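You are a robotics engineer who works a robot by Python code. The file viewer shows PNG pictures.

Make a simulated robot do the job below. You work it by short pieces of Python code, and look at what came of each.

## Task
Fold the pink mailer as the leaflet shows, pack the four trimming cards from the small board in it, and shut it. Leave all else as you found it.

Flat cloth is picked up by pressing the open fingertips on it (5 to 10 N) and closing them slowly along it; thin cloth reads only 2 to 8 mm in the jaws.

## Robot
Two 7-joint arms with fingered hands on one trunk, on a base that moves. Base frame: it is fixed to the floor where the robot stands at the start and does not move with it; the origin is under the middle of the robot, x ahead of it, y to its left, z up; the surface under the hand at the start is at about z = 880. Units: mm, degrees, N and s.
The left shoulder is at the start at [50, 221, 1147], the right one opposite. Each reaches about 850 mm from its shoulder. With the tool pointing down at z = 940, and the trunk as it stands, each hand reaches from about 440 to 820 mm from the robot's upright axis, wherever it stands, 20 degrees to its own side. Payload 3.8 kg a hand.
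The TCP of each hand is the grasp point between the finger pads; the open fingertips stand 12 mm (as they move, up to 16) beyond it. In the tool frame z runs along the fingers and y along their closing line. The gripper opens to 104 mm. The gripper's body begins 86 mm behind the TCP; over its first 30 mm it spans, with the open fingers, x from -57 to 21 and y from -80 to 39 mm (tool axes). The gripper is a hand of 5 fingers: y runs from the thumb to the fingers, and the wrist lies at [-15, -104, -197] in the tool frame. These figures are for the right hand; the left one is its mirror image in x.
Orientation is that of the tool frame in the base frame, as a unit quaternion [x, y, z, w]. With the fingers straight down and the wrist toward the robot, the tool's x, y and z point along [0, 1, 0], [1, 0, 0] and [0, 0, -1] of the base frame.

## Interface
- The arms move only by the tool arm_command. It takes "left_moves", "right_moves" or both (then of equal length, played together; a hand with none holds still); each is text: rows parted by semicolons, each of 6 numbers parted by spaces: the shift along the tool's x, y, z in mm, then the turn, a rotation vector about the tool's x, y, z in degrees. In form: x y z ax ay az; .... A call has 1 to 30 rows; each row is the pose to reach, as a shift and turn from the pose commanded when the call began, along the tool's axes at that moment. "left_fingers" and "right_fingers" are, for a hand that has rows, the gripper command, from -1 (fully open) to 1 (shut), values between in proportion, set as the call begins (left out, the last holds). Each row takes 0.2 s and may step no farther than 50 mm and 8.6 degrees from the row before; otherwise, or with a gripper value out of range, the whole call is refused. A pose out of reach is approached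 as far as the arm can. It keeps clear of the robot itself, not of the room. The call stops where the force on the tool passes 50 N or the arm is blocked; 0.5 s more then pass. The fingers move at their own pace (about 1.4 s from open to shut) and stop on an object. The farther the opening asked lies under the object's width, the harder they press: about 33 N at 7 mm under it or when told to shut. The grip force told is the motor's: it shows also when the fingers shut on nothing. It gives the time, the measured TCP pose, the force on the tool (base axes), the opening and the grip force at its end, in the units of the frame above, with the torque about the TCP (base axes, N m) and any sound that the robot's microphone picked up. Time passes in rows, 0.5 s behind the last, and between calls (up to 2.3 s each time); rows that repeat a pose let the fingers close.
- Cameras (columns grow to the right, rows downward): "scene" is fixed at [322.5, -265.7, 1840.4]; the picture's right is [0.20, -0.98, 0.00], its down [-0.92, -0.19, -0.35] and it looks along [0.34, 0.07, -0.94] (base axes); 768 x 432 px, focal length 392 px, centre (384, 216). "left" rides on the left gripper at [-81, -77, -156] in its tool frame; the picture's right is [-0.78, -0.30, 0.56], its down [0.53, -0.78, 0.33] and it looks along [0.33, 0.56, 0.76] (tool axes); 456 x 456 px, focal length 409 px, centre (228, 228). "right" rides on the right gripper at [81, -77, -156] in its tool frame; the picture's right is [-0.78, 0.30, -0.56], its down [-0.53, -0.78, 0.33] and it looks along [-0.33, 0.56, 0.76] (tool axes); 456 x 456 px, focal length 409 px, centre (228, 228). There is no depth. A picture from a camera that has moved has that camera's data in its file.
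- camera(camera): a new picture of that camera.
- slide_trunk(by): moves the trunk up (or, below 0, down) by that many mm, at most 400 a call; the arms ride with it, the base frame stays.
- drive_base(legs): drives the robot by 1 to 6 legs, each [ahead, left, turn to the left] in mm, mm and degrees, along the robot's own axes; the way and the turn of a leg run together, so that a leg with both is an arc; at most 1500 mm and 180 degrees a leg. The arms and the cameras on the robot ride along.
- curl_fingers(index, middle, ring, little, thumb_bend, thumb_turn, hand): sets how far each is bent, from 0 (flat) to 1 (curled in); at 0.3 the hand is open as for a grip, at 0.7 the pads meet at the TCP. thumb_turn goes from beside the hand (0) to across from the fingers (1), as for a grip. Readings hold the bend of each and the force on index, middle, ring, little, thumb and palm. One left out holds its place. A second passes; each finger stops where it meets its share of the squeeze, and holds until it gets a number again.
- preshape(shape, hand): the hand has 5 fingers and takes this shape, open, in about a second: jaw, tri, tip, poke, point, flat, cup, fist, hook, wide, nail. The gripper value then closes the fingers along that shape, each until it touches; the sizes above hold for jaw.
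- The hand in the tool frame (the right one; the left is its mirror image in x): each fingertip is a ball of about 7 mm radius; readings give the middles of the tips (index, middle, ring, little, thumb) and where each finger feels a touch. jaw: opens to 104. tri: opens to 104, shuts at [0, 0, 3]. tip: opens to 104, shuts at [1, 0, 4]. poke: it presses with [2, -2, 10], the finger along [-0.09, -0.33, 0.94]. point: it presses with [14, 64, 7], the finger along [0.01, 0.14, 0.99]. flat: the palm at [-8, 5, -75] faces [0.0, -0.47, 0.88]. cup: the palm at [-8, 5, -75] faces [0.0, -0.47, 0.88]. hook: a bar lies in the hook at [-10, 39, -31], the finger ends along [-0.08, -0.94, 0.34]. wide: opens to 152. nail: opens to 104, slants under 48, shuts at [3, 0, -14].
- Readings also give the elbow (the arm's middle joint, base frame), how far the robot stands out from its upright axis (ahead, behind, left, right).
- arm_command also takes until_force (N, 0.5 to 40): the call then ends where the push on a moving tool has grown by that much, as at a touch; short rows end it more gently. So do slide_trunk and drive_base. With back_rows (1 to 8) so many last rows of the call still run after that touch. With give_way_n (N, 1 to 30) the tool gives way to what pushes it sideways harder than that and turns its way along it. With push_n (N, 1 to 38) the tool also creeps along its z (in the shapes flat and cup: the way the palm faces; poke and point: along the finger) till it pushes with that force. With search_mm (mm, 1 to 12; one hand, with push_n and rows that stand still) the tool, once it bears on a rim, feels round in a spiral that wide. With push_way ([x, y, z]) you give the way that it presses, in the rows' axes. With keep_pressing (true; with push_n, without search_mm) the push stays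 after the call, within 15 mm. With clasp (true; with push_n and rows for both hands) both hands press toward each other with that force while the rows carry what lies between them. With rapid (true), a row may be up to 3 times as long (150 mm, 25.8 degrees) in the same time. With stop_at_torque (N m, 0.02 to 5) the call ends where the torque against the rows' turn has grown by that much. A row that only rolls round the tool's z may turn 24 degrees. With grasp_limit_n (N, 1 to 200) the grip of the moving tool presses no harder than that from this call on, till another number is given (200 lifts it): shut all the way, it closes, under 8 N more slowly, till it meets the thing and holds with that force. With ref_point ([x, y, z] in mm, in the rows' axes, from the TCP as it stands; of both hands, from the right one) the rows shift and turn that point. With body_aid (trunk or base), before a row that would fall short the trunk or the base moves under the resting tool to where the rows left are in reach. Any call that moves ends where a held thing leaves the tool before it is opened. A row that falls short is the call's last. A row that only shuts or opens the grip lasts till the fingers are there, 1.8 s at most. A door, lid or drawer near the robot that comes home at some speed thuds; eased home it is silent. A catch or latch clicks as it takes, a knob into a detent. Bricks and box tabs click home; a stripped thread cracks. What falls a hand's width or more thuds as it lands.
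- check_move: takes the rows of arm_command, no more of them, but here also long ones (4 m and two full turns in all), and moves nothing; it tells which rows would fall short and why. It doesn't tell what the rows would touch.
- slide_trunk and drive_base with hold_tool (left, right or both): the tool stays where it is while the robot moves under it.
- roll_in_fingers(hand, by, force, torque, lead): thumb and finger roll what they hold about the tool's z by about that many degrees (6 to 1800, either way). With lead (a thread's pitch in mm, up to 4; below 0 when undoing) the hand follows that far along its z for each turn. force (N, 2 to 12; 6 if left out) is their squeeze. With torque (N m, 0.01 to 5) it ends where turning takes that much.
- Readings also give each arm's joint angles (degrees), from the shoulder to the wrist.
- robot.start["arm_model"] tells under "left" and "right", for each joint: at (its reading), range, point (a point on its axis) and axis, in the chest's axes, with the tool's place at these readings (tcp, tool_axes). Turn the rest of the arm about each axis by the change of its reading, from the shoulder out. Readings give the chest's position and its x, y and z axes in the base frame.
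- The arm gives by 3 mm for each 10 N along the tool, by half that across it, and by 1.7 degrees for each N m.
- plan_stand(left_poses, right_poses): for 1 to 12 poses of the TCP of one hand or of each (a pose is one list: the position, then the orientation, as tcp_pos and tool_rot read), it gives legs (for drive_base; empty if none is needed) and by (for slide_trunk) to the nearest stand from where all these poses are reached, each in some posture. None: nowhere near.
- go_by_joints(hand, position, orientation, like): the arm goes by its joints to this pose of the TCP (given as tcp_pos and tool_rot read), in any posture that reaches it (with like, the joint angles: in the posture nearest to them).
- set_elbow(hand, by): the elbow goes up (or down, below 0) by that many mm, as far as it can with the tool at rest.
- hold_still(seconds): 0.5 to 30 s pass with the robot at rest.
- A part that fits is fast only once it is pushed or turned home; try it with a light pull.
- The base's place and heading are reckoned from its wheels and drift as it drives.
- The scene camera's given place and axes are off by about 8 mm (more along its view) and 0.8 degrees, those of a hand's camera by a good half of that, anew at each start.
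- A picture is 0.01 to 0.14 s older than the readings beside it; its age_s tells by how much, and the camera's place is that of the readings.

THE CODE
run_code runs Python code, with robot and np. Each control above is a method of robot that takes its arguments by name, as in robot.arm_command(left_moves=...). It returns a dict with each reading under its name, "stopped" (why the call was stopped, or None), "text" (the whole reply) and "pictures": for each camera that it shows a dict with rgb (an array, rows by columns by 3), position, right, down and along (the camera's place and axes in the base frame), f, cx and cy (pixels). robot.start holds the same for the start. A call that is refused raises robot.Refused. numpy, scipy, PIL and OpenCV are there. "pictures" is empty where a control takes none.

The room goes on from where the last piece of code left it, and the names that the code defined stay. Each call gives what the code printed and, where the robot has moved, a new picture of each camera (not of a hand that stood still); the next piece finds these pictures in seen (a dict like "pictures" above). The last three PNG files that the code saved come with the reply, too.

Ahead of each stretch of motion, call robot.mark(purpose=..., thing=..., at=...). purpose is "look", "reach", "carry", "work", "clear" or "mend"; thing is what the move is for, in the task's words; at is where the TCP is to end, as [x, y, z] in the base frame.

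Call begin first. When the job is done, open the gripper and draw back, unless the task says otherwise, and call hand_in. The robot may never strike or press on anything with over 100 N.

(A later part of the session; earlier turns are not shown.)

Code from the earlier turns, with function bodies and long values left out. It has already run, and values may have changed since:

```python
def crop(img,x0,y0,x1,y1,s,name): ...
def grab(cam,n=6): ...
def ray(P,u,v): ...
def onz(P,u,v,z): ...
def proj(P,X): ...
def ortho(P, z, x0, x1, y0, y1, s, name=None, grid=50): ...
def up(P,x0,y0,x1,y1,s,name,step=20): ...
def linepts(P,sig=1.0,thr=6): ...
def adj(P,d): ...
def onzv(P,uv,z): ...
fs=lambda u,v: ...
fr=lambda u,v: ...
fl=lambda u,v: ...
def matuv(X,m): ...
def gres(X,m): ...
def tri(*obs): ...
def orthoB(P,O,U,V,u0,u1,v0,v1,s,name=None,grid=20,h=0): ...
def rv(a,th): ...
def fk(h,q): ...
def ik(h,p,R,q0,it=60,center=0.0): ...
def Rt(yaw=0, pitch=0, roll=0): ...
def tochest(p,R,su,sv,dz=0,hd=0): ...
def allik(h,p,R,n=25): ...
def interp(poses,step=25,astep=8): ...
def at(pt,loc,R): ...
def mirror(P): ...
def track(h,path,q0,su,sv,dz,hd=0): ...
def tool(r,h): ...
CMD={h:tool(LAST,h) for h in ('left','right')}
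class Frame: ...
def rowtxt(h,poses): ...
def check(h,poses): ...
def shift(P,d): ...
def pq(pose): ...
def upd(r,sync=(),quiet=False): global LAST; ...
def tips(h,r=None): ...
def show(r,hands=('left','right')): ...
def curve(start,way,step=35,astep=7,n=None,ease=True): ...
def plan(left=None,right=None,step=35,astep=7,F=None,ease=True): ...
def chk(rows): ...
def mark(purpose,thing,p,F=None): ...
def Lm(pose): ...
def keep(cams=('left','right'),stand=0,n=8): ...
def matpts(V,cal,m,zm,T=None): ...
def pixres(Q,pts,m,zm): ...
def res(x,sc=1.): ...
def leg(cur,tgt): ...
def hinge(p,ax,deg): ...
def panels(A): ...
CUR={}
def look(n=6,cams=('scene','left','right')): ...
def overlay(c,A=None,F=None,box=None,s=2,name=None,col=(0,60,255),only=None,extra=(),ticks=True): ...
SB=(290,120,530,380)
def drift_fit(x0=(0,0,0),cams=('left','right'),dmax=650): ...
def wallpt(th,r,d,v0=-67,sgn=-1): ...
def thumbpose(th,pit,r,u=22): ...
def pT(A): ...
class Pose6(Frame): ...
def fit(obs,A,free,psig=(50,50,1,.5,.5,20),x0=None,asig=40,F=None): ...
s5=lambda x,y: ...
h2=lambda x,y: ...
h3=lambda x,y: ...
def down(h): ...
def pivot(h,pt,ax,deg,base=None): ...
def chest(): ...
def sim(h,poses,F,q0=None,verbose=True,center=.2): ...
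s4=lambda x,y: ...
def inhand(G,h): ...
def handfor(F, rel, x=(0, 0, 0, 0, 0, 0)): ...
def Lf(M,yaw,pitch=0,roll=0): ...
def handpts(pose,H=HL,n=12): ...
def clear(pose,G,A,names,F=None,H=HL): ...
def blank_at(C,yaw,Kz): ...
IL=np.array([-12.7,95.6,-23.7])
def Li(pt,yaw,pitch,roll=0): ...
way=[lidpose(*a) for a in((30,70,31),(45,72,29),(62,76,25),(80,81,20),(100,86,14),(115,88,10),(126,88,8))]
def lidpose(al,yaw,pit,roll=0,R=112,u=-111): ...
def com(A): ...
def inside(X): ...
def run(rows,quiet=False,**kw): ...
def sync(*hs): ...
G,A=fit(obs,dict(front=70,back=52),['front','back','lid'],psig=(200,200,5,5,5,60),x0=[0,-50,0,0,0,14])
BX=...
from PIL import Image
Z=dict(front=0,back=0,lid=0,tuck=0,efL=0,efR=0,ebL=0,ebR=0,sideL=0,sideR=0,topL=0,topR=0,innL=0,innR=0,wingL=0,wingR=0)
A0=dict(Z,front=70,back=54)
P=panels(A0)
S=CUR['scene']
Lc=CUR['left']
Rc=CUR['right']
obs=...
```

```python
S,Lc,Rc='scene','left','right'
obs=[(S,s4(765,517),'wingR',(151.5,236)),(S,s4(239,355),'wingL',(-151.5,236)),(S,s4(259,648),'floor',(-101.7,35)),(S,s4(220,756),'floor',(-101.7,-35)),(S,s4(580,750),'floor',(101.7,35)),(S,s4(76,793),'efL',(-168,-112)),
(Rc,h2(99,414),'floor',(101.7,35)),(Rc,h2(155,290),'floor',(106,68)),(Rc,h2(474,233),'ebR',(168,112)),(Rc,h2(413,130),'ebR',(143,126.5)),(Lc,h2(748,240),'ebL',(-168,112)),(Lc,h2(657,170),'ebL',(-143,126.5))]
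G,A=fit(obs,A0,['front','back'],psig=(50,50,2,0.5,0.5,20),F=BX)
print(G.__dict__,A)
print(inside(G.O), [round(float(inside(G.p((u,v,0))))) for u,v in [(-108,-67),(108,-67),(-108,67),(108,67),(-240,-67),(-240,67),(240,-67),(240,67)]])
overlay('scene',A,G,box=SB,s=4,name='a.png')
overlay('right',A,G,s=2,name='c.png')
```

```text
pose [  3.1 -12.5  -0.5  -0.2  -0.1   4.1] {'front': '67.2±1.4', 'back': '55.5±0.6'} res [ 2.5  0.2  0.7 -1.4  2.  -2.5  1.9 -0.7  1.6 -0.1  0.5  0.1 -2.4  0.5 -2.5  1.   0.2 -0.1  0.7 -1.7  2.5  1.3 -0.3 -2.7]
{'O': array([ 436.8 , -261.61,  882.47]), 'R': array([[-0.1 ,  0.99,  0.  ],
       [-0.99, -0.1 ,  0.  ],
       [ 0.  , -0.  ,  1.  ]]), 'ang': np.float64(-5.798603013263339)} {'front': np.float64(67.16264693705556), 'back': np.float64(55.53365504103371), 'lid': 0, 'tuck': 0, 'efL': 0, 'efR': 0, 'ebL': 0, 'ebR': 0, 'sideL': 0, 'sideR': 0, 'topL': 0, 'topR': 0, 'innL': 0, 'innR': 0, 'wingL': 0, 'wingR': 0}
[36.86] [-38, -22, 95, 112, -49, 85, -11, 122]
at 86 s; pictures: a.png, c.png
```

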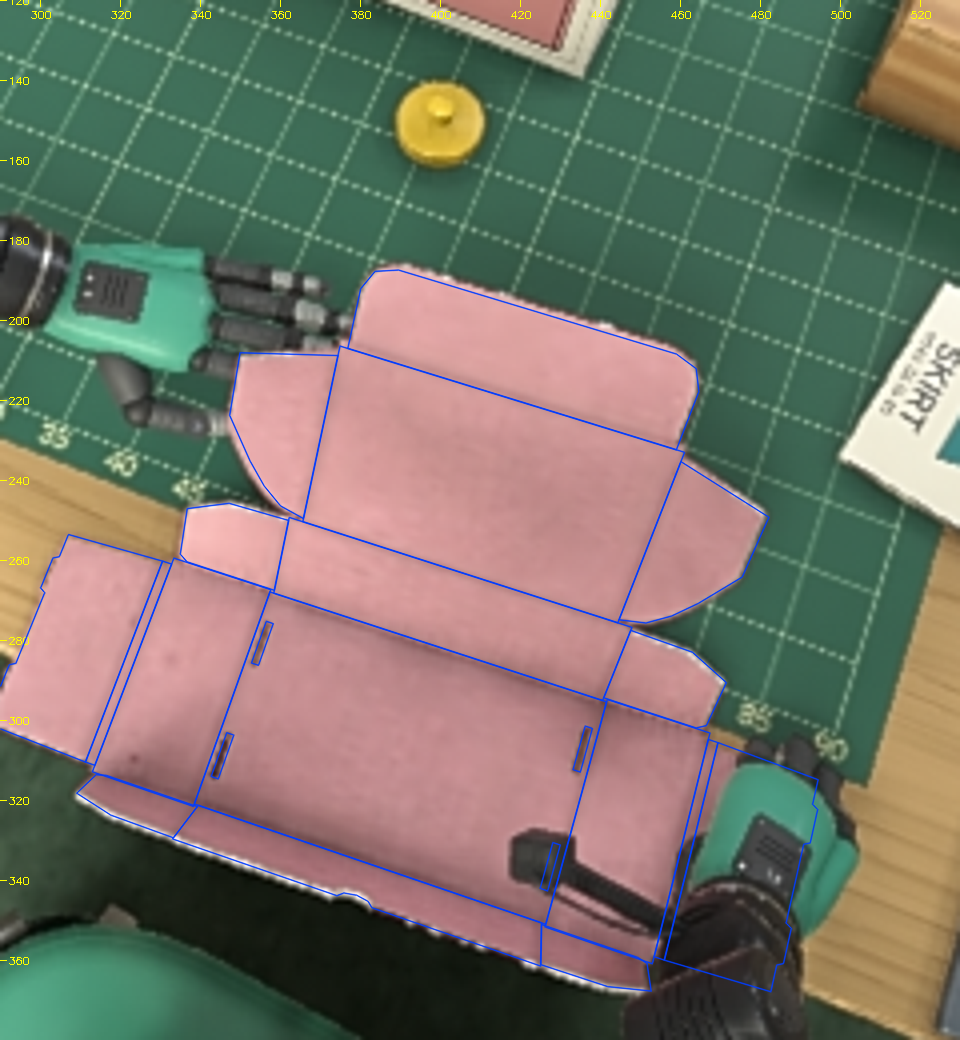

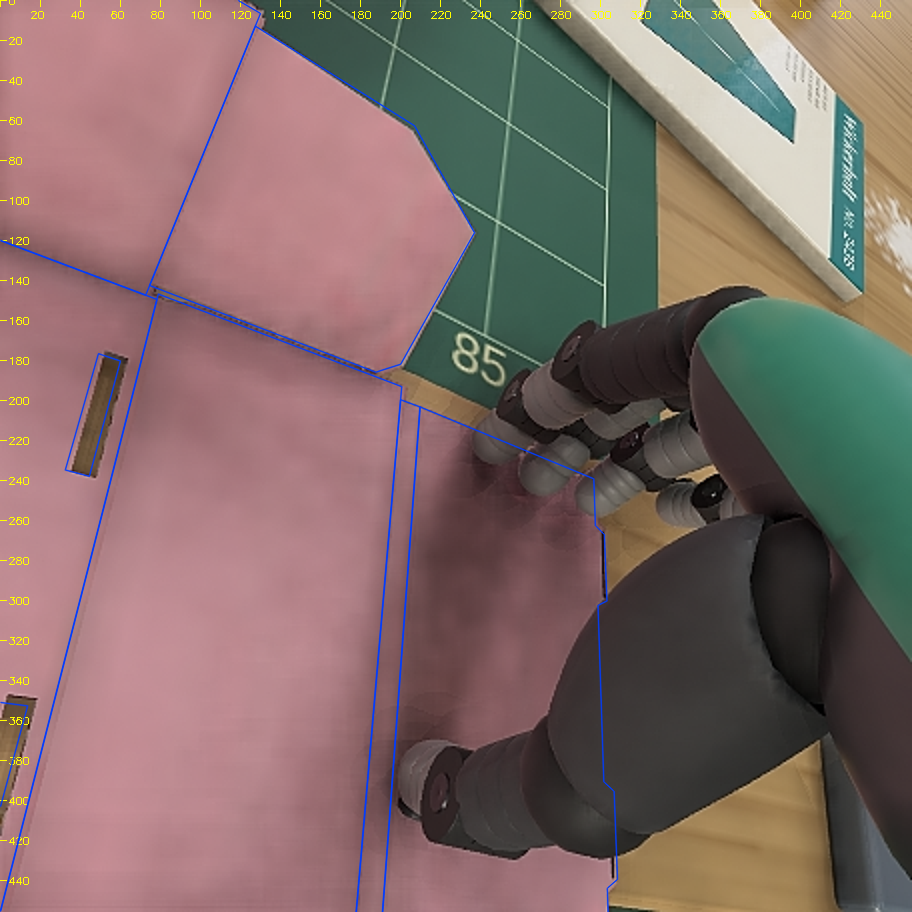

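```python
BX=Frame(G.O.copy(),G.ang); BX.O[2]=882.0
AA=dict(A)
print('cur idx',BX.invp(tips('left')[0]) if np.ndim(tips('left'))==2 else tips('left'))
print('right tips',[BX.invp(t).round() for t in tips('right')])
print(lidpose(60,80,22))
way=[(46,79,24,124),(60,80,22,124),(80,82,19,122),(100,84,16,118),(120,86,13,113),(140,87,10,108),(155,88,8,104),(168,88,8,100)]
PS=[lidpose(a,y,p,R=R) for a,y,p,R in way]
for (a,y,p,R),ps in zip(way,PS):
    Aa=dict(AA,back=max(55.5,a+np.degrees(8.5/R)))
    print(a,clear(ps,BX,Aa,['lid','wingL','back','ebL','front','efL','sideL','innL'],BX))
sim('left',PS,BX)
```

```text
Traceback (most recent call last):
  File "code71", line 3, in <module>
    print('cur idx',BX.invp(tips('left')[0]) if np.ndim(tips('left'))==2 else tips('left'))
                    ~~~~~~~^^^^^^^^^^^^^^^^^
  File "code12", line 12, in invp
    def invp(s,pose): return (s.inv(pose[0]),s.R.T@pose[1])
                                             ~~~~~^~~~~~~~
ValueError: matmul: Input operand 1 does not have enough dimensions (has 0, gufunc core with signature (n?,k),(k,m?)->(n?,m?) requires 1)
at 86 s; pictures: none, as the robot has not moved
```

```python
print('left tips',[BX.inv(t).round() for t in tips('left')])
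print('right tips',[BX.inv(t).round() for t in tips('right')])
print(lidpose(60,80,22))
way=[(46,79,24,124),(60,80,22,124),(80,82,19,122),(100,84,16,118),(120,86,13,113),(140,87,10,108),(155,88,8,104),(168,88,8,100)]
PS=[lidpose(a,y,p,R=R) for a,y,p,R in way]
for (a,y,p,R),ps in zip(way,PS):
    Aa=dict(AA,back=max(55.5,a+np.degrees(8.5/R)))
    print(a,(ps[0]+ps[1]@IL).round(),clear(ps,BX,Aa,['lid','wingL','back','ebL','front','efL','sideL','innL'],BX))
sim('left',PS,BX)
```

```text
left tips [array([-100.,  181.,   64.]), array([-92., 205.,  62.]), array([-104.,  226.,   64.]), array([-133.,  244.,   64.]), array([-155.,  147.,   60.])]
right tips [array([194.,  58.,   8.]), array([209.,  52.,   9.]), array([226.,  49.,  12.]), array([242.,  45.,  27.]), array([180., -28.,   9.])]
(array([-191.75,  121.66,   39.21]), array([[-0.17,  0.91,  0.37],
       [ 0.98,  0.16,  0.07],
       [ 0.  ,  0.37, -0.93]]))
46 [-111.  153.   89.] {'i': (np.float64(15.8), 'wingL', 1, -19), 'm': (np.float64(37.3), 'wingL', 6, -29), 'r': (np.float64(55.9), 'wingL', 6, -44), 'l': (np.float64(76.1), 'wingL', 5, -59), 't': (np.float64(8.1), 'wingL', 0, 9)}
60 [-111.  129.  107.] {'i': (np.float64(10.1), 'wingL', 0, -8), 'm': (np.float64(28.5), 'lid', 0, -31), 'r': (np.float64(50.3), 'wingL', 5, -38), 'l': (np.float64(69.1), 'wingL', 4, -54), 't': (np.float64(20.6), 'wingL', 0, 24)}
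80 [-111.   88.  120.] {'i': (np.float64(8.3), 'wingL', 0, -8), 'm': (np.float64(25.2), 'lid', 0, -33), 'r': (np.float64(46.5), 'wingL', 3, -48), 'l': (np.float64(65.1), 'wingL', 3, -65), 't': (np.float64(28.6), 'wingL', 0, 25)}
100 [-111.   47.  116.] {'i': (np.float64(4.7), 'wingL', 0, -8), 'm': (np.float64(21.8), 'wingL', 0, -32), 'r': (np.float64(41.6), 'wingL', 3, -51), 'l': (np.float64(60.0), 'wingL', 3, -69), 't': (np.float64(33.2), 'wingL', 0, 20)}
120 [-111.   11.   98.] {'i': (np.float64(0.7), 'wingL', 0, -8), 'm': (np.float64(17.2), 'wingL', 0, -27), 'r': (np.float64(36.5), 'wingL', 0, -47), 'l': (np.float64(55.3), 'wingL', 2, -66), 't': (np.float64(34.4), 'wingL', 0, 10)}
140 [-111.  -16.   69.] {'i': (np.float64(-1.5), 'wingL', 0, -8), 'm': (np.float64(10.2), 'wingL', 0, -20), 'r': (np.float64(25.7), 'wingL', 0, -36), 'l': (np.float64(41.8), 'wingL', 0, -52), 't': (np.float64(34.0), 'wingL', 0, -3)}
155 [-111.  -27.   44.] {'i': (np.float64(-1.5), 'wingL', 0, -8), 'm': (np.float64(3.9), 'wingL', 0, -14), 'r': (np.float64(15.3), 'wingL', 0, -25), 'l': (np.float64(29.3), 'ebL', 0, -38), 't': (np.float64(31.8), 'wingL', 0, -13)}
168 [-111.  -31.   21.] {'i': (np.float64(-1.5), 'wingL', 0, -8), 'm': (np.float64(-1.5), 'wingL', 0, -8), 'r': (np.float64(5.3), 'wingL', 0, -15), 'l': (np.float64(13.8), 'ebL', 0, -24), 't': (np.float64(17.4), 'efL', 0, 22)}
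  e0 m52 [33, 41, -28, 77, 103, -63, -72] reach 522 elbow [-462. -182.  181.]
  e0 m51 [29, 44, -26, 86, 101, -64, -66] reach 494 elbow [-479. -195.  184.]
  e0 m47 [24, 49, -23, 97, 99, -65, -60] reach 455 elbow [-499. -215.  190.]
  e0 m38 [19, 53, -22, 106, 98, -64, -56] reach 421 elbow [-519. -234.  199.]
  e0 m32 [14, 57, -21, 112, 96, -63, -55] reach 398 elbow [-532. -250.  207.]
  e0 m29 [10, 59, -22, 115, 93, -61, -55] reach 384 elbow [-539. -261.  211.]
  e0 m29 [9, 58, -25, 115, 90, -60, -55] reach 384 elbow [-539. -265.  208.]
  e0 m31 [8, 57, -26, 113, 89, -58, -58] reach 393 elbow [-535. -269.  201.]
at 86 s; pictures: none, as the robot has not moved
```

```python
P=panels(Z)
for k in ['wingL','ebL','efL','tuck','innL','sideL','topL','front','back','lid','floor']:
    print(k,np.round(np.array(P[k])[:,:2],1).tolist())
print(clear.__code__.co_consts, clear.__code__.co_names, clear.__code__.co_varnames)
```

```text
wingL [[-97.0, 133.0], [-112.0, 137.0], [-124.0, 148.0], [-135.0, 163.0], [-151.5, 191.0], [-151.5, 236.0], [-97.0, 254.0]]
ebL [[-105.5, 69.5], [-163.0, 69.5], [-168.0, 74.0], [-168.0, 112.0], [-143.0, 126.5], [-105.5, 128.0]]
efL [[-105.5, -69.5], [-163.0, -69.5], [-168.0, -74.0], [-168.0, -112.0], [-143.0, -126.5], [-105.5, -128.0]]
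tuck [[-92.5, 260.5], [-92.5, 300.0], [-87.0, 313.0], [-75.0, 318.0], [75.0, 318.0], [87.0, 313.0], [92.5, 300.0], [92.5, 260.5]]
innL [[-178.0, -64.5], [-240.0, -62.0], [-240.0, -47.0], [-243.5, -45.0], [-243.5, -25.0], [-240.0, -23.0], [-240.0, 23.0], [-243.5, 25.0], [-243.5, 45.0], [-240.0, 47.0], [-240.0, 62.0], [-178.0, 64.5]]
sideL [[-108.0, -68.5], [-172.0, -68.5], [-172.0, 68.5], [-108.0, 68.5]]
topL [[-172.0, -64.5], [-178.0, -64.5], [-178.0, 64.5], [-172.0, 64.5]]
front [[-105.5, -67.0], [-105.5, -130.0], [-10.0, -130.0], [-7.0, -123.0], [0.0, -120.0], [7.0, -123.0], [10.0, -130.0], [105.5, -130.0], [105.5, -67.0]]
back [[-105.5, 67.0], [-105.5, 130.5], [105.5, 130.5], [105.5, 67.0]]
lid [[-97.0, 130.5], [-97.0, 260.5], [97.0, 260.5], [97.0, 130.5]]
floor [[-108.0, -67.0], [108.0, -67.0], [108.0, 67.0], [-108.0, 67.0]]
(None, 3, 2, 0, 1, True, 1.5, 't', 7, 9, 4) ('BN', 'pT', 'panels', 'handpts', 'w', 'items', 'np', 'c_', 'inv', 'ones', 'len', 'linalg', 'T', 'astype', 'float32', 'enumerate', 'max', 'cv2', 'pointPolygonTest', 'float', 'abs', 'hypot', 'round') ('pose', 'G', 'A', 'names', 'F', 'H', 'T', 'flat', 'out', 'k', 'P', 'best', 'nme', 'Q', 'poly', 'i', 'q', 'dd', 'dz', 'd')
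at 86 s; pictures: none, as the robot has not moved
```

```python
import dis
Aa=dict(AA,back=64)
T=pT(Aa); q=np.linalg.inv(T['wingL'])@np.r_[-111,129,107,1]; print(q)
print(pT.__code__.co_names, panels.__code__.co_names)
dis.dis(clear)
```

```text
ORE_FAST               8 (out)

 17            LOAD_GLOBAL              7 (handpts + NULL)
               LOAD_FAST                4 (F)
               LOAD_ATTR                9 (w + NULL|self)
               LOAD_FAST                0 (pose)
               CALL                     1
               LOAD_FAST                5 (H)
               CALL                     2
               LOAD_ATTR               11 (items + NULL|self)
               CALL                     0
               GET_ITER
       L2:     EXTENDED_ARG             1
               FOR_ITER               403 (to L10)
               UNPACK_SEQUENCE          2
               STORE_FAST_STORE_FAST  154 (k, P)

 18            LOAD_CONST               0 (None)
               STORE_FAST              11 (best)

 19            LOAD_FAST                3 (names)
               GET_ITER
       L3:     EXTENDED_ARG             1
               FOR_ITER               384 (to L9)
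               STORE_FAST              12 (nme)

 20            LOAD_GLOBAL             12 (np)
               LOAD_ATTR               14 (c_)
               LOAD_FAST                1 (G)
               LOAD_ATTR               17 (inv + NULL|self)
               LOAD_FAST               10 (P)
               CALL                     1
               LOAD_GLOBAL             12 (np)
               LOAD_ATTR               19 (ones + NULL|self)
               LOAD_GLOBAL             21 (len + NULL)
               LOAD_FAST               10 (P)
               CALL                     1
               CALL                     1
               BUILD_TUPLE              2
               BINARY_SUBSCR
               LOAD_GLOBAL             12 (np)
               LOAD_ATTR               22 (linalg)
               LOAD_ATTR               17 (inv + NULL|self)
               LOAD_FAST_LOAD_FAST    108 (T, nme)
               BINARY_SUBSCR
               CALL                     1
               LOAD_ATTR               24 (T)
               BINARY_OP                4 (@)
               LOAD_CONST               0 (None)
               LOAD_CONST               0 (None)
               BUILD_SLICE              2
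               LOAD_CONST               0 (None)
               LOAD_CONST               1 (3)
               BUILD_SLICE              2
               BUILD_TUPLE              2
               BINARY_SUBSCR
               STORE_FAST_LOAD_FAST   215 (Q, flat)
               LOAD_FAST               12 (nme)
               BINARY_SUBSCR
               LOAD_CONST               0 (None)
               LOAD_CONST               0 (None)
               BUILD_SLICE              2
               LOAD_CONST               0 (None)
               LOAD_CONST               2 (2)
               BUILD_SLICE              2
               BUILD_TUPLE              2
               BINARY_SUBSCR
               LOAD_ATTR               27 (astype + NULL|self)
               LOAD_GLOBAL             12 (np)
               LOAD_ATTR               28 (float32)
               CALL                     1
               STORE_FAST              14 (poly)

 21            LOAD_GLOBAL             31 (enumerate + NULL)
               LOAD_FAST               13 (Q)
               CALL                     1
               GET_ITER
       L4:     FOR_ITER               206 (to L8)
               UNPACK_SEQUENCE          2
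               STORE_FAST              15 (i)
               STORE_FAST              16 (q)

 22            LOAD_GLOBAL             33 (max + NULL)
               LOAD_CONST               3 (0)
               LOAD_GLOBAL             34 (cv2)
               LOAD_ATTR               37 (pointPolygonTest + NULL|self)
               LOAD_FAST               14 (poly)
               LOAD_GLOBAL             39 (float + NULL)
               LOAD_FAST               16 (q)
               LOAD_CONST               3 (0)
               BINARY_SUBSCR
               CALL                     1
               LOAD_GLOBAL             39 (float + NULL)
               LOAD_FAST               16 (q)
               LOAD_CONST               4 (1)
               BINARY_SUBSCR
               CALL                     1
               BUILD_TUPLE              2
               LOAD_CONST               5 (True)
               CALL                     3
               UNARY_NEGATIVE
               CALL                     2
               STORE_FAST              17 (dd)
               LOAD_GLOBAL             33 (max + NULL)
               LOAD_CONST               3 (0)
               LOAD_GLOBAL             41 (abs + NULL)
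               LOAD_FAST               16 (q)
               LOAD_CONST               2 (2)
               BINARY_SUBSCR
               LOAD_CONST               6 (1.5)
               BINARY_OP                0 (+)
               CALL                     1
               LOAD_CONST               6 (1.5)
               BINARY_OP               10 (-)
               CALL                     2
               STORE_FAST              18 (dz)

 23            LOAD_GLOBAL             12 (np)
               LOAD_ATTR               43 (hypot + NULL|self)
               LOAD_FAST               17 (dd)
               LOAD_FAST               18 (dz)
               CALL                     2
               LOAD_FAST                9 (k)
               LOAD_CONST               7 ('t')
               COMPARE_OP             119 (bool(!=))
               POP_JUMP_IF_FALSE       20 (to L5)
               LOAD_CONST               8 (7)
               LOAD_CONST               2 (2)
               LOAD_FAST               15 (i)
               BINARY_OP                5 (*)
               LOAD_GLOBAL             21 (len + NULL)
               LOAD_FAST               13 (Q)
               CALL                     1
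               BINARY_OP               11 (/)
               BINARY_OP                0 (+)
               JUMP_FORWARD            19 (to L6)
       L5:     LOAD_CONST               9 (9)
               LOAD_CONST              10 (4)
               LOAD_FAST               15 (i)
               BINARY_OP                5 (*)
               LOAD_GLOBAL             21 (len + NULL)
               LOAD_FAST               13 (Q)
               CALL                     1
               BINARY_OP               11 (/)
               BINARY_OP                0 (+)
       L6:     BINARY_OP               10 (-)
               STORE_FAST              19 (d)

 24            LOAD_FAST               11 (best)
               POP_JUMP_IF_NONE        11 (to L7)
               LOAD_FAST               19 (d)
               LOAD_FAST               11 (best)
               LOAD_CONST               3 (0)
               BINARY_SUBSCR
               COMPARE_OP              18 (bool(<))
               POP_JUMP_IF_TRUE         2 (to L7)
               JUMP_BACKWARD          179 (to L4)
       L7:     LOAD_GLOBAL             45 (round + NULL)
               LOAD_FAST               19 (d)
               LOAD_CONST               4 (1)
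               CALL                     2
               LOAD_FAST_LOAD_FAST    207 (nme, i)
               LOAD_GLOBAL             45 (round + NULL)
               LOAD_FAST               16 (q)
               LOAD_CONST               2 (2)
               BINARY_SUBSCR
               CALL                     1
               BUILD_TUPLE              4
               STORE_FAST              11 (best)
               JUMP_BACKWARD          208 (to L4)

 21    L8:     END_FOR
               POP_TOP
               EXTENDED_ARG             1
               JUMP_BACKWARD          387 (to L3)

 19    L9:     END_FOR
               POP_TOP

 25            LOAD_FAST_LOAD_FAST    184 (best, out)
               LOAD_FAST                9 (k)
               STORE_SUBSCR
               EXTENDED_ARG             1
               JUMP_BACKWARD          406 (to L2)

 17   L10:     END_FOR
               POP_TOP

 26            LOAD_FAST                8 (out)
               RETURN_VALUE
at 86 s; pictures: none, as the robot has not moved
```

```python
import cv2
FLAT=panels(Z)
def caps_flat(h):
    s=1 if h=='left' else -1
    C={'i':([(-12.7,95.6,-23.7),(-8,25,-66)],[7,10]),'m':([(10.6,106.2,-19.2),(10,28,-68)],[7,10]),'r':([(32.3,98.5,-24.5),(28,25,-68)],[7,10]),'l':([(54.4,73.5,-34),(45,15,-72)],[7,10]),'t':([(-38,40,-47),(-52,-5,-72)],[8,13])}
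    return {k:(np.array(p)*[s,1,1],r) for k,(p,r) in C.items()}
def caps_jaw(h,op):
    s=-1 if h=='left' else 1
    f=op/104.
    yt=7+52*f
    zt=np.interp(op,[0,104,152],[4,4,-13])
    pip=np.array([np.interp(op,[0,104,152],[40,58,64]),np.interp(op,[0,104,152],[-25,-38,-44])]); dip=np.array([np.interp(op,[0,104,152],[24,64,78]),np.interp(op,[0,104,152],[-5,-15,-28])])
    C={}
    for k,x,xb,dz,dy in [('i',6,8,-1,0),('m',-11,-10,0,0),('r',-28,-28,-4,1),('l',-43,-45,-20,0)]:
        C[k]=([(x,yt+dy,zt+dz),(x,dip[0],dip[1]+dz),((x+xb)/2,pip[0],pip[1]+dz*.6),(xb,27,-68)],[7,8,9,10])
    C['t']=([(0,-yt-1,zt-2),(0,np.interp(op,[0,104,152],[-22,-54,-68]),np.interp(op,[0,104,152],[-17,-22,-32])),(3,np.interp(op,[0,104,152],[-32,-42,-48]),-50),(5,-25,-85)],[7,9,13,18])
    C['p']=([(5,5,-92),(-40,5,-92)],[18,18])
    return {k:(np.array(p,float)*[s,1,1],r) for k,(p,r) in C.items()}
def clr(pose,A,C,names=None):
    T=pT(A); out={}
    names=names or [k for k in T if k in FLAT and not k.startswith('slot')]
    for k,(p,r) in C.items():
        t=np.linspace(0,len(p)-1,8*(len(p)-1)+1)
        pts=np.stack([np.interp(t,range(len(p)),p[:,j]) for j in range(3)],1); rr=np.interp(t,range(len(p)),r)
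        W=pose[0]+pts@pose[1].T; best=None
        for n in names:
            Q=(np.c_[W,np.ones(len(W))]@np.linalg.inv(T[n]).T)[:,:3]; poly=np.array(FLAT[n])[:,:2].astype(np.float32)
            for i,q in enumerate(Q):
                dd=max(0,-cv2.pointPolygonTest(poly,(float(q[0]),float(q[1])),True)); dz=max(0,abs(q[2]+1.5)-1.5)
                d=np.hypot(dd,dz)-rr[i]
                if best is None or d<best[0]: best=(d,n,t[i])
        out[k]='%.0f %s@%.1f'%best
    return out
for (a,y,p,R),ps in zip(way,PS):
    Aa=dict(AA,back=max(55.5,a+np.degrees(8.5/R)),front=67 if a<156 else 30)
    print(a,clr(ps,Aa,caps_flat('left')))
print(np.array(FLAT['wingL']).shape, pT(Z)['wingL'])
```

```text
46 {'i': '2 wingL@0.5', 'm': '17 wingL@0.6', 'r': '34 wingL@0.6', 'l': '54 wingL@0.4', 't': '17 wingL@0.0'}
60 {'i': '-8 wingL@0.5', 'm': '8 wingL@0.6', 'r': '26 wingL@0.5', 'l': '47 wingL@0.4', 't': '23 wingL@0.0'}
80 {'i': '-7 wingL@0.5', 'm': '13 wingL@0.6', 'r': '33 wingL@0.6', 'l': '55 wingL@0.4', 't': '22 wingL@0.0'}
100 {'i': '-2 wingL@0.5', 'm': '18 wingL@0.6', 'r': '38 wingL@0.5', 'l': '59 wingL@0.4', 't': '18 wingL@0.0'}
120 {'i': '-2 wingL@0.0', 'm': '17 wingL@0.0', 'r': '37 wingL@0.0', 'l': '57 wingL@0.0', 't': '12 wingL@0.0'}
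140 {'i': '-2 wingL@0.0', 'm': '10 wingL@0.0', 'r': '26 wingL@0.0', 'l': '42 ebL@0.0', 't': '9 wingL@0.0'}
155 {'i': '-2 wingL@0.0', 'm': '4 wingL@0.0', 'r': '15 ebL@0.0', 'l': '28 ebL@0.0', 't': '12 wingL@0.0'}
168 {'i': '-2 wingL@0.0', 'm': '-2 wingL@0.0', 'r': '5 ebL@0.0', 'l': '14 ebL@0.0', 't': '16 wingL@0.0'}
(7, 3) [[1. 0. 0. 0.]
 [0. 1. 0. 0.]
 [0. 0. 1. 0.]
 [0. 0. 0. 1.]]
at 86 s; pictures: none, as the robot has not moved
```

```python
way=[(46,88,22,124),(60,91,20,124),(80,92,18,122),(100,91,16,118),(120,90,13,113),(140,89,10,108),(155,88,8,104),(168,88,8,100)]
PS=[lidpose(a,y,p,R=R,u=-108) for a,y,p,R in way]
for (a,y,p,R),ps in zip(way,PS):
    Aa=dict(AA,back=max(55.5,a+np.degrees(10/R)),front=67 if a<156 else 30)
    print(a,clr(ps,Aa,caps_flat('left')))
sim('left',PS,BX)
print(BX.invp(CMD['left'])[0], BX.invp(CMD['right']))
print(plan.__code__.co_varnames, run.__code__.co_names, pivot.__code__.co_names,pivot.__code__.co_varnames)
```

```text
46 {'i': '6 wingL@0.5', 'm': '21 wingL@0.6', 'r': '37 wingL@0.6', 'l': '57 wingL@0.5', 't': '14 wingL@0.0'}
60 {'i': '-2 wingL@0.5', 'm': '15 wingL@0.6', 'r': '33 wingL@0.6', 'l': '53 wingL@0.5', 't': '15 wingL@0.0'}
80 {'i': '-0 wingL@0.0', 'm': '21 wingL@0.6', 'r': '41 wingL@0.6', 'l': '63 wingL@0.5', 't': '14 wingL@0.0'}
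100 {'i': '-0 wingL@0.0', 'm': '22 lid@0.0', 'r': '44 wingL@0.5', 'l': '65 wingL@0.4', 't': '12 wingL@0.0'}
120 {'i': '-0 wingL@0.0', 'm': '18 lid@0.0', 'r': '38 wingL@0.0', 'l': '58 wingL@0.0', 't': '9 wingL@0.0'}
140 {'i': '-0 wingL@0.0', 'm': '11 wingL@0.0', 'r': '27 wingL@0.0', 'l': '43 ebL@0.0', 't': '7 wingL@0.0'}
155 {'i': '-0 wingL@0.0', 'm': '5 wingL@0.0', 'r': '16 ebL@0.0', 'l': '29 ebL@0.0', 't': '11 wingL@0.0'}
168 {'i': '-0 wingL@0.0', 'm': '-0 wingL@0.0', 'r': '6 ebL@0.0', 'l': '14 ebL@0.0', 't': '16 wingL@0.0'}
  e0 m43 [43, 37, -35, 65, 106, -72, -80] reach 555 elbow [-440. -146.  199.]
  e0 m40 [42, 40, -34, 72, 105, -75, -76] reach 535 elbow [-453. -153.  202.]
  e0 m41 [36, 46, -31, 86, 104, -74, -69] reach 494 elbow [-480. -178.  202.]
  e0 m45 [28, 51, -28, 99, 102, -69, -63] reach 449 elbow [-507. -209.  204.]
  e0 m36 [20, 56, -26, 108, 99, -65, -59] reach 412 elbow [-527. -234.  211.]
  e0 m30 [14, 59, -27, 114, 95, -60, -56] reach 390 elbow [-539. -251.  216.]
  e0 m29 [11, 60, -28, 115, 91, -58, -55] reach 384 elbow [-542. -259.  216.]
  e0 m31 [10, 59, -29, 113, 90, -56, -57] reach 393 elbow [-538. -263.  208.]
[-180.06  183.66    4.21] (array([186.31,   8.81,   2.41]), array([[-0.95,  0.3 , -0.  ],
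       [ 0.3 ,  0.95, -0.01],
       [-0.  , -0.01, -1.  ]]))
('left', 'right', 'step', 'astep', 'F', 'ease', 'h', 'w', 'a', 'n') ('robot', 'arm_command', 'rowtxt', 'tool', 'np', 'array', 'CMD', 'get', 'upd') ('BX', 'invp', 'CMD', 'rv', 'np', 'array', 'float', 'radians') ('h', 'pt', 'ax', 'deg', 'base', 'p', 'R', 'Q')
at 86 s; pictures: none, as the robot has not moved
```

```python
rows=plan(left=PS[:6],step=22,F=BX)
print(type(rows),rows.keys(),len(rows['left']),rows['left'][0])
print([ (BX.invp(p)[0]+BX.invp(p)[1]@IL).round().tolist() for p in rows['left']])
pr=pivot('right',(196,12,0),(-0.95,0.3,0),1.0); print(pr)
print(chk(rows))
```

```text
<class 'dict'> dict_keys(['left']) 12 (array([632.44, -97.34, 894.31]), array([[ 1.  ,  0.  ,  0.  ],
       [ 0.  , -0.92, -0.4 ],
       [ 0.  ,  0.4 , -0.92]]))
[[-104.0, 173.0, 72.0], [-108.0, 157.0, 86.0], [-108.0, 140.0, 100.0], [-108.0, 122.0, 111.0], [-108.0, 102.0, 119.0], [-108.0, 82.0, 120.0], [-108.0, 62.0, 118.0], [-108.0, 42.0, 115.0], [-108.0, 23.0, 106.0], [-108.0, 6.0, 94.0], [-108.0, -9.0, 78.0], [-108.0, -16.0, 69.0]]
(array([186.33,   8.85,   2.51]), array([[-0.95,  0.3 , -0.01],
       [ 0.3 ,  0.95, -0.02],
       [ 0.  , -0.03, -1.  ]]))
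12 rows: every row is in reach
True
at 86 s; pictures: scene
```

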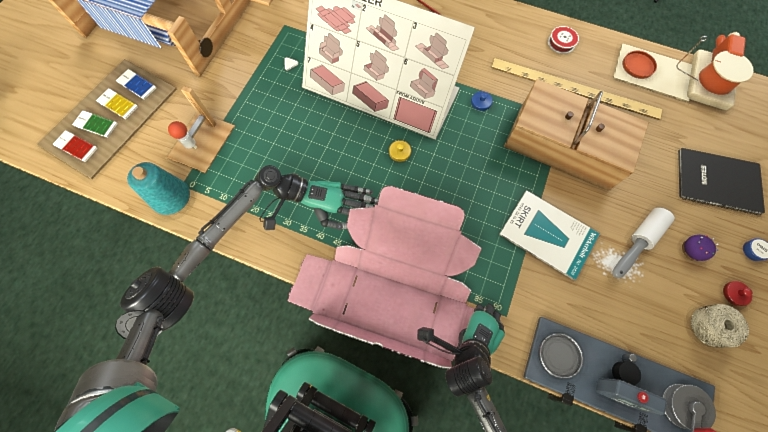

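```python
Sx=CUR['scene']
im=Image.fromarray(np.clip(Sx['rgb'],0,255).astype(np.uint8)).crop((250,320,450,432)).resize((1000,560),Image.LANCZOS)
from PIL import ImageDraw
d=ImageDraw.Draw(im)
h=np.radians(-14.6)
for z,c in [(400,'yellow'),(650,'cyan'),(900,'red')]:
    for a in [100,150,200,250,300]:
        X=np.array([44.3+a*np.cos(h),-128.6+a*np.sin(h),z]); p=np.ravel(proj(Sx,X))
        x,y=(p[0]-250)*5,(p[1]-320)*5
        d.ellipse((x-3,y-3,x+3,y+3),fill=c); d.text((x+4,y-5),str(a),fill=c)
im=im.point(lambda v:int(255*(v/255)**0.7)); im.save('a.png')
```

```text
at 86 s; pictures: a.png
```

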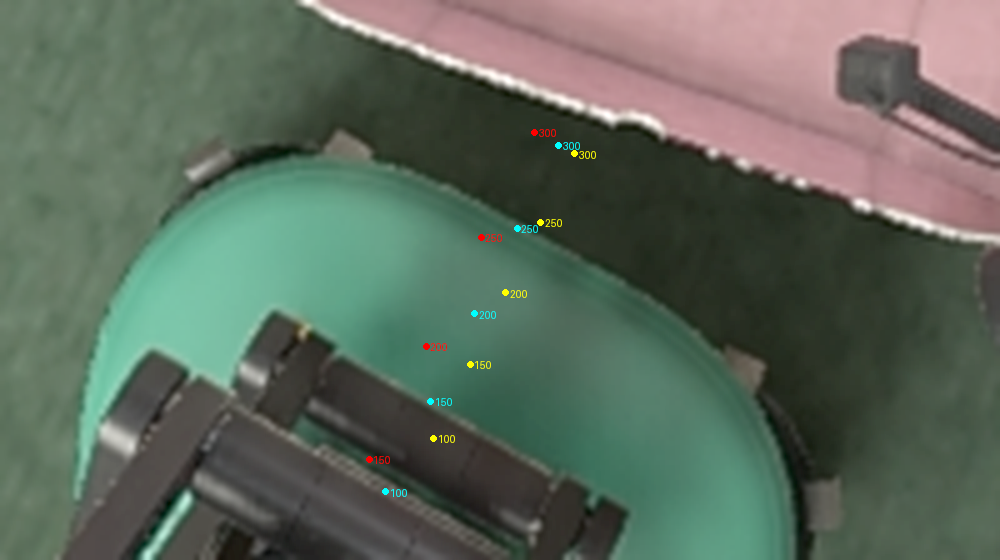

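```python
pr=pivot('right',(196,12,0),(-0.95,0.3,0),1.0); pr=(pr[0]+[0,0,-5],pr[1])
rows=plan(left=PS[:6],step=20,F=BX)
n=len(rows['left']); c0=CMD['right']; pw=BX.w(pr)
rows['right']=[((c0[0]+pw[0])/2,pw[1])]+[pw]*(n-1)
mark('work','pink mailer: back wall',PS[-1][0],BX)
r=run(rows)
```

```text
t 89.3 stopped: None | chest z 1252.2 | robot [44.3, -128.6, -14.6]
   left_touch [[-12.9, 98.1, -22.3], None, None, None, None]
   right_touch [[6.3, 50.6, 11.1], [-9.9, 46.2, 11.2], None, None, [-3.3, -45.1, 11.8]]
  left tcp(box) [-198.5   -4.5   29.7] err [-0.2  0.1  0.2] 0.8 F(box) [-1.   1.2  2.6] T [-0.05 -0.32  0.11] open 51.8 ff [3.2, 0.0, 0.1, 0.1, 0.0, 0.0]
     q [23, 66, -39, 113, 102, -53, -59] tips [[-106, -14, 75], [-98, 8, 68], [-107, 30, 72], [-132, 51, 78], [-166, -42, 83]]
  right tcp(box) [185.9  11.5  11.8] err [-0.5  2.7 14.3] 1.7 F(box) [ 3.6  3.1 22.5] T [-0.03 -0.15  0.21] open 72.2 ff [1.6, 9.2, 0.0, 0.0, 16.3, 0.0]
     q [31, 56, -50, 120, 23, -74, 65] tips [[194, 57, 8], [209, 53, 8], [226, 49, 12], [241, 45, 26], [179, -28, 9]]
at 89 s; pictures: scene, left
```

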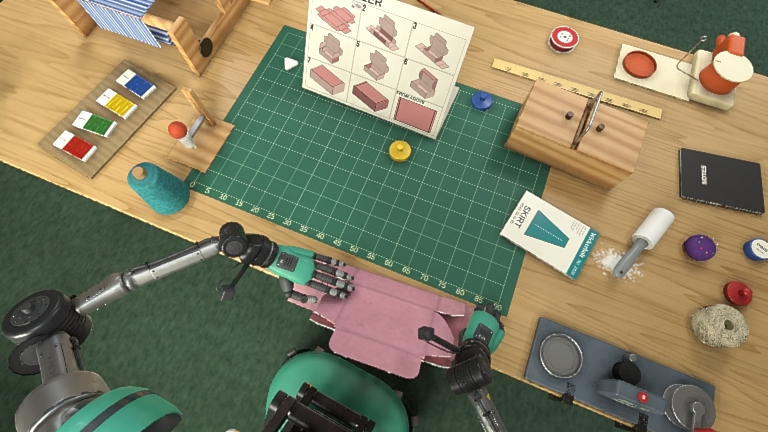

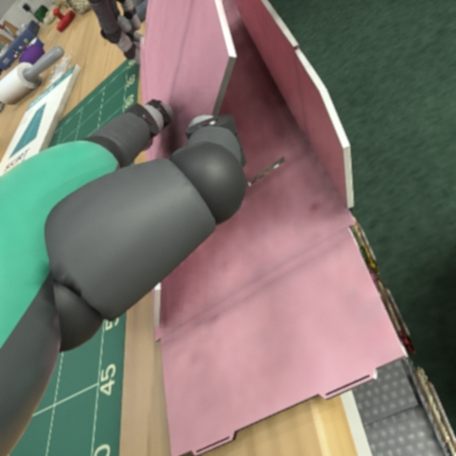

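```python
look()
Aa=dict(AA,back=138,lid=5,wingL=3)
overlay('scene',Aa,BX,box=(270,230,530,400),s=4,name='a.png')
overlay('left',Aa,BX,s=2,name='b.png')
overlay('right',Aa,BX,s=2,name='c.png')
print(BX.inv(CUR['right']['position']),BX.inv(CUR['left']['position']))
```

```text
[ 83.64 -38.16 164.48] [-300.99  -87.44  165.36]
at 89 s; pictures: a.png, b.png, c.png
```

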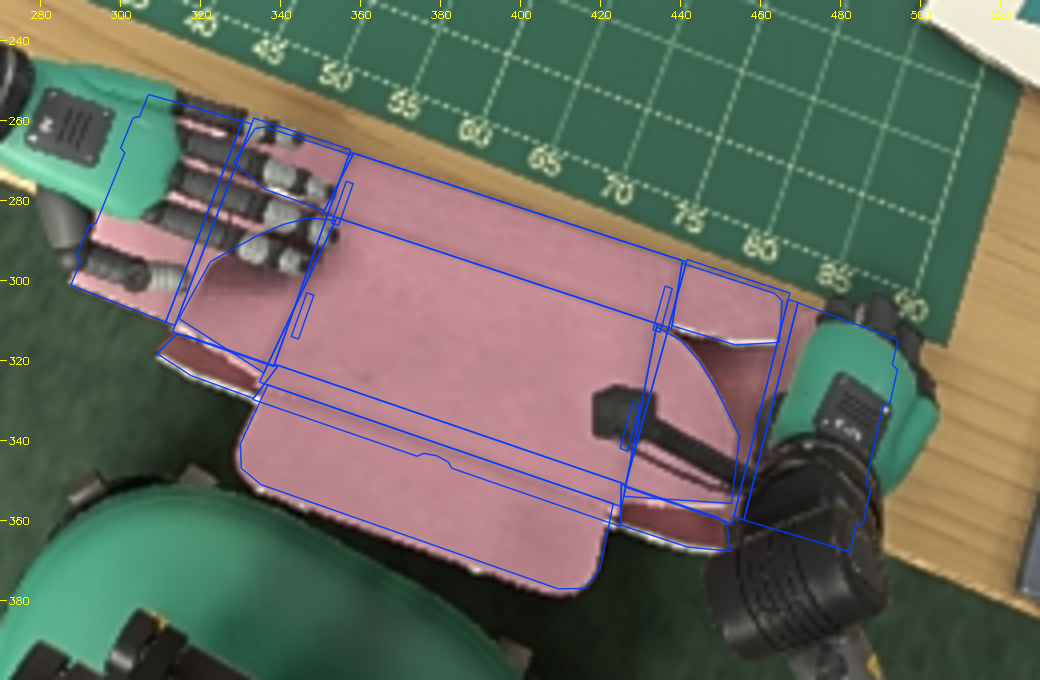

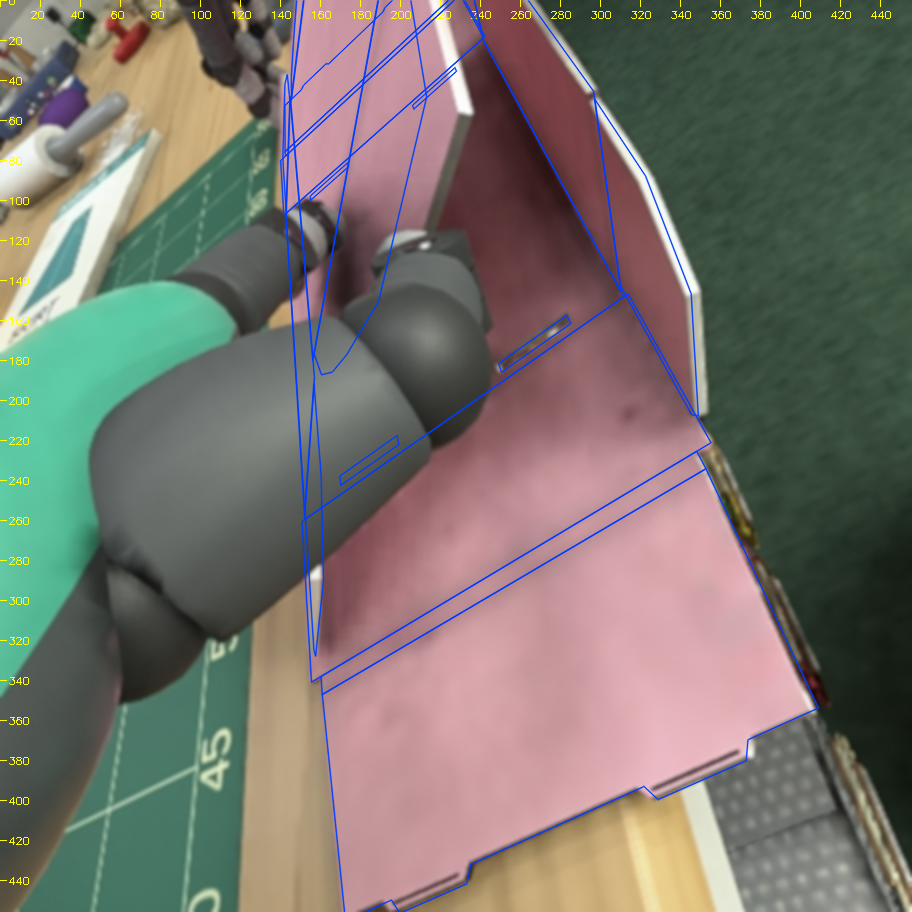

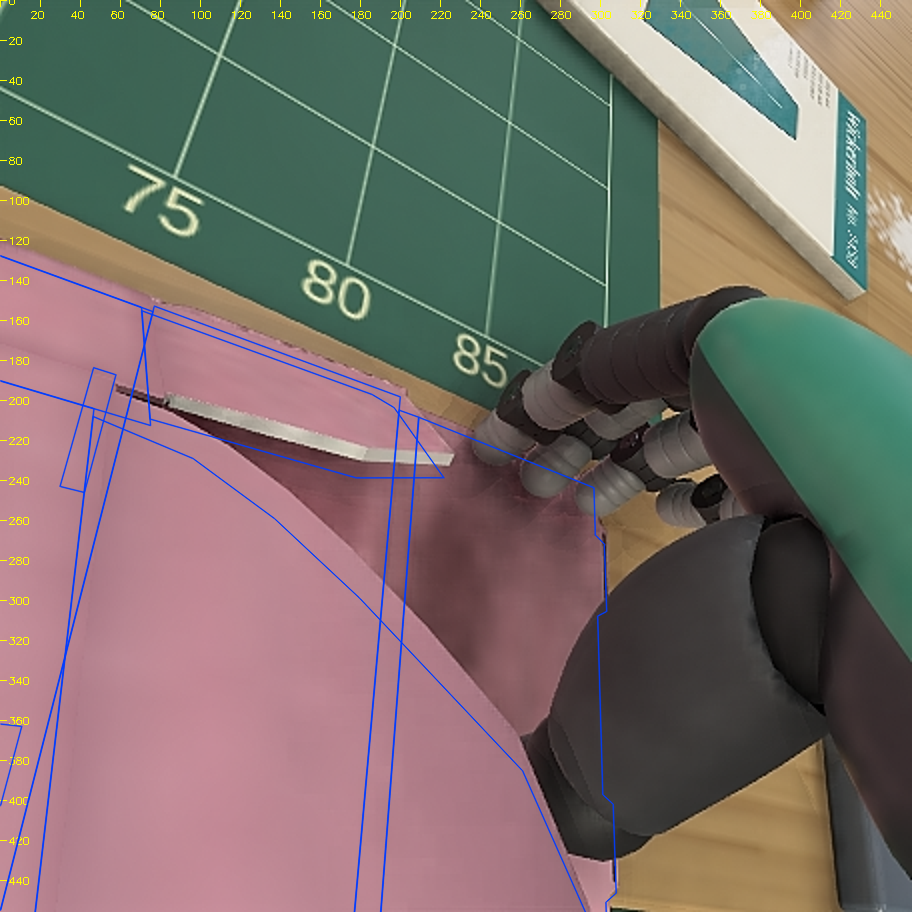

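```python
P2=[lidpose(a,y,p,R=R,u=-104) for a,y,p,R in [(155,88,8,104),(165,88,8,100),(174,88,8,98)]]
rows=plan(left=P2,step=12,F=BX)
mark('work','pink mailer: back wall',P2[-1][0],BX)
r=run(rows)
look()
Aa=dict(AA,back=170,front=30)
overlay('scene',Aa,BX,box=(270,230,530,430),s=4,name='a.png')
overlay('left',Aa,BX,s=2,name='b.png')
overlay('right',Aa,BX,s=2,name='c.png')
```

```text
t 91.2 stopped: None | chest z 1253.1 | robot [44.3, -128.5, -14.6]
   left_touch [[-12.9, 102.3, -29.5], [10.3, 111.5, -25.3], [31.9, 102.5, -25.8], [50.0, 59.8, -41.1], None]
   right_touch [[8.2, 50.7, 11.5], [-9.0, 47.5, 10.3], None, None, [-4.3, -44.5, 10.7]]
  left tcp(box) [-195.1  -19.5  -13.4] err [ 0.6  1.4 13.1] 6.1 F(box) [-12.8  -2.1  25.5] T [ 0.5  -3.   -0.07] open 53.1 ff [8.7, 9.2, 8.0, 2.5, 0.0, 0.1]
     q [16, 65, -40, 111, 103, -45, -66] tips [[-104, -29, 43], [-93, -6, 43], [-105, 14, 41], [-133, 36, 40], [-165, -58, 41]]
  right tcp(box) [186.7  10.   11.2] err [ 0.4  1.2 13.7] 1.7 F(box) [ 5.1  3.7 21.2] T [-0.08 -0.15  0.2 ] open 72.3 ff [0.6, 8.6, 0.0, 0.0, 16.3, 0.0]
     q [31, 56, -50, 120, 23, -74, 65] tips [[195, 57, 7], [212, 51, 8], [227, 47, 11], [242, 44, 26], [181, -29, 9]]
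at 91 s; pictures: scene, left, a.png, b.png, c.png
```

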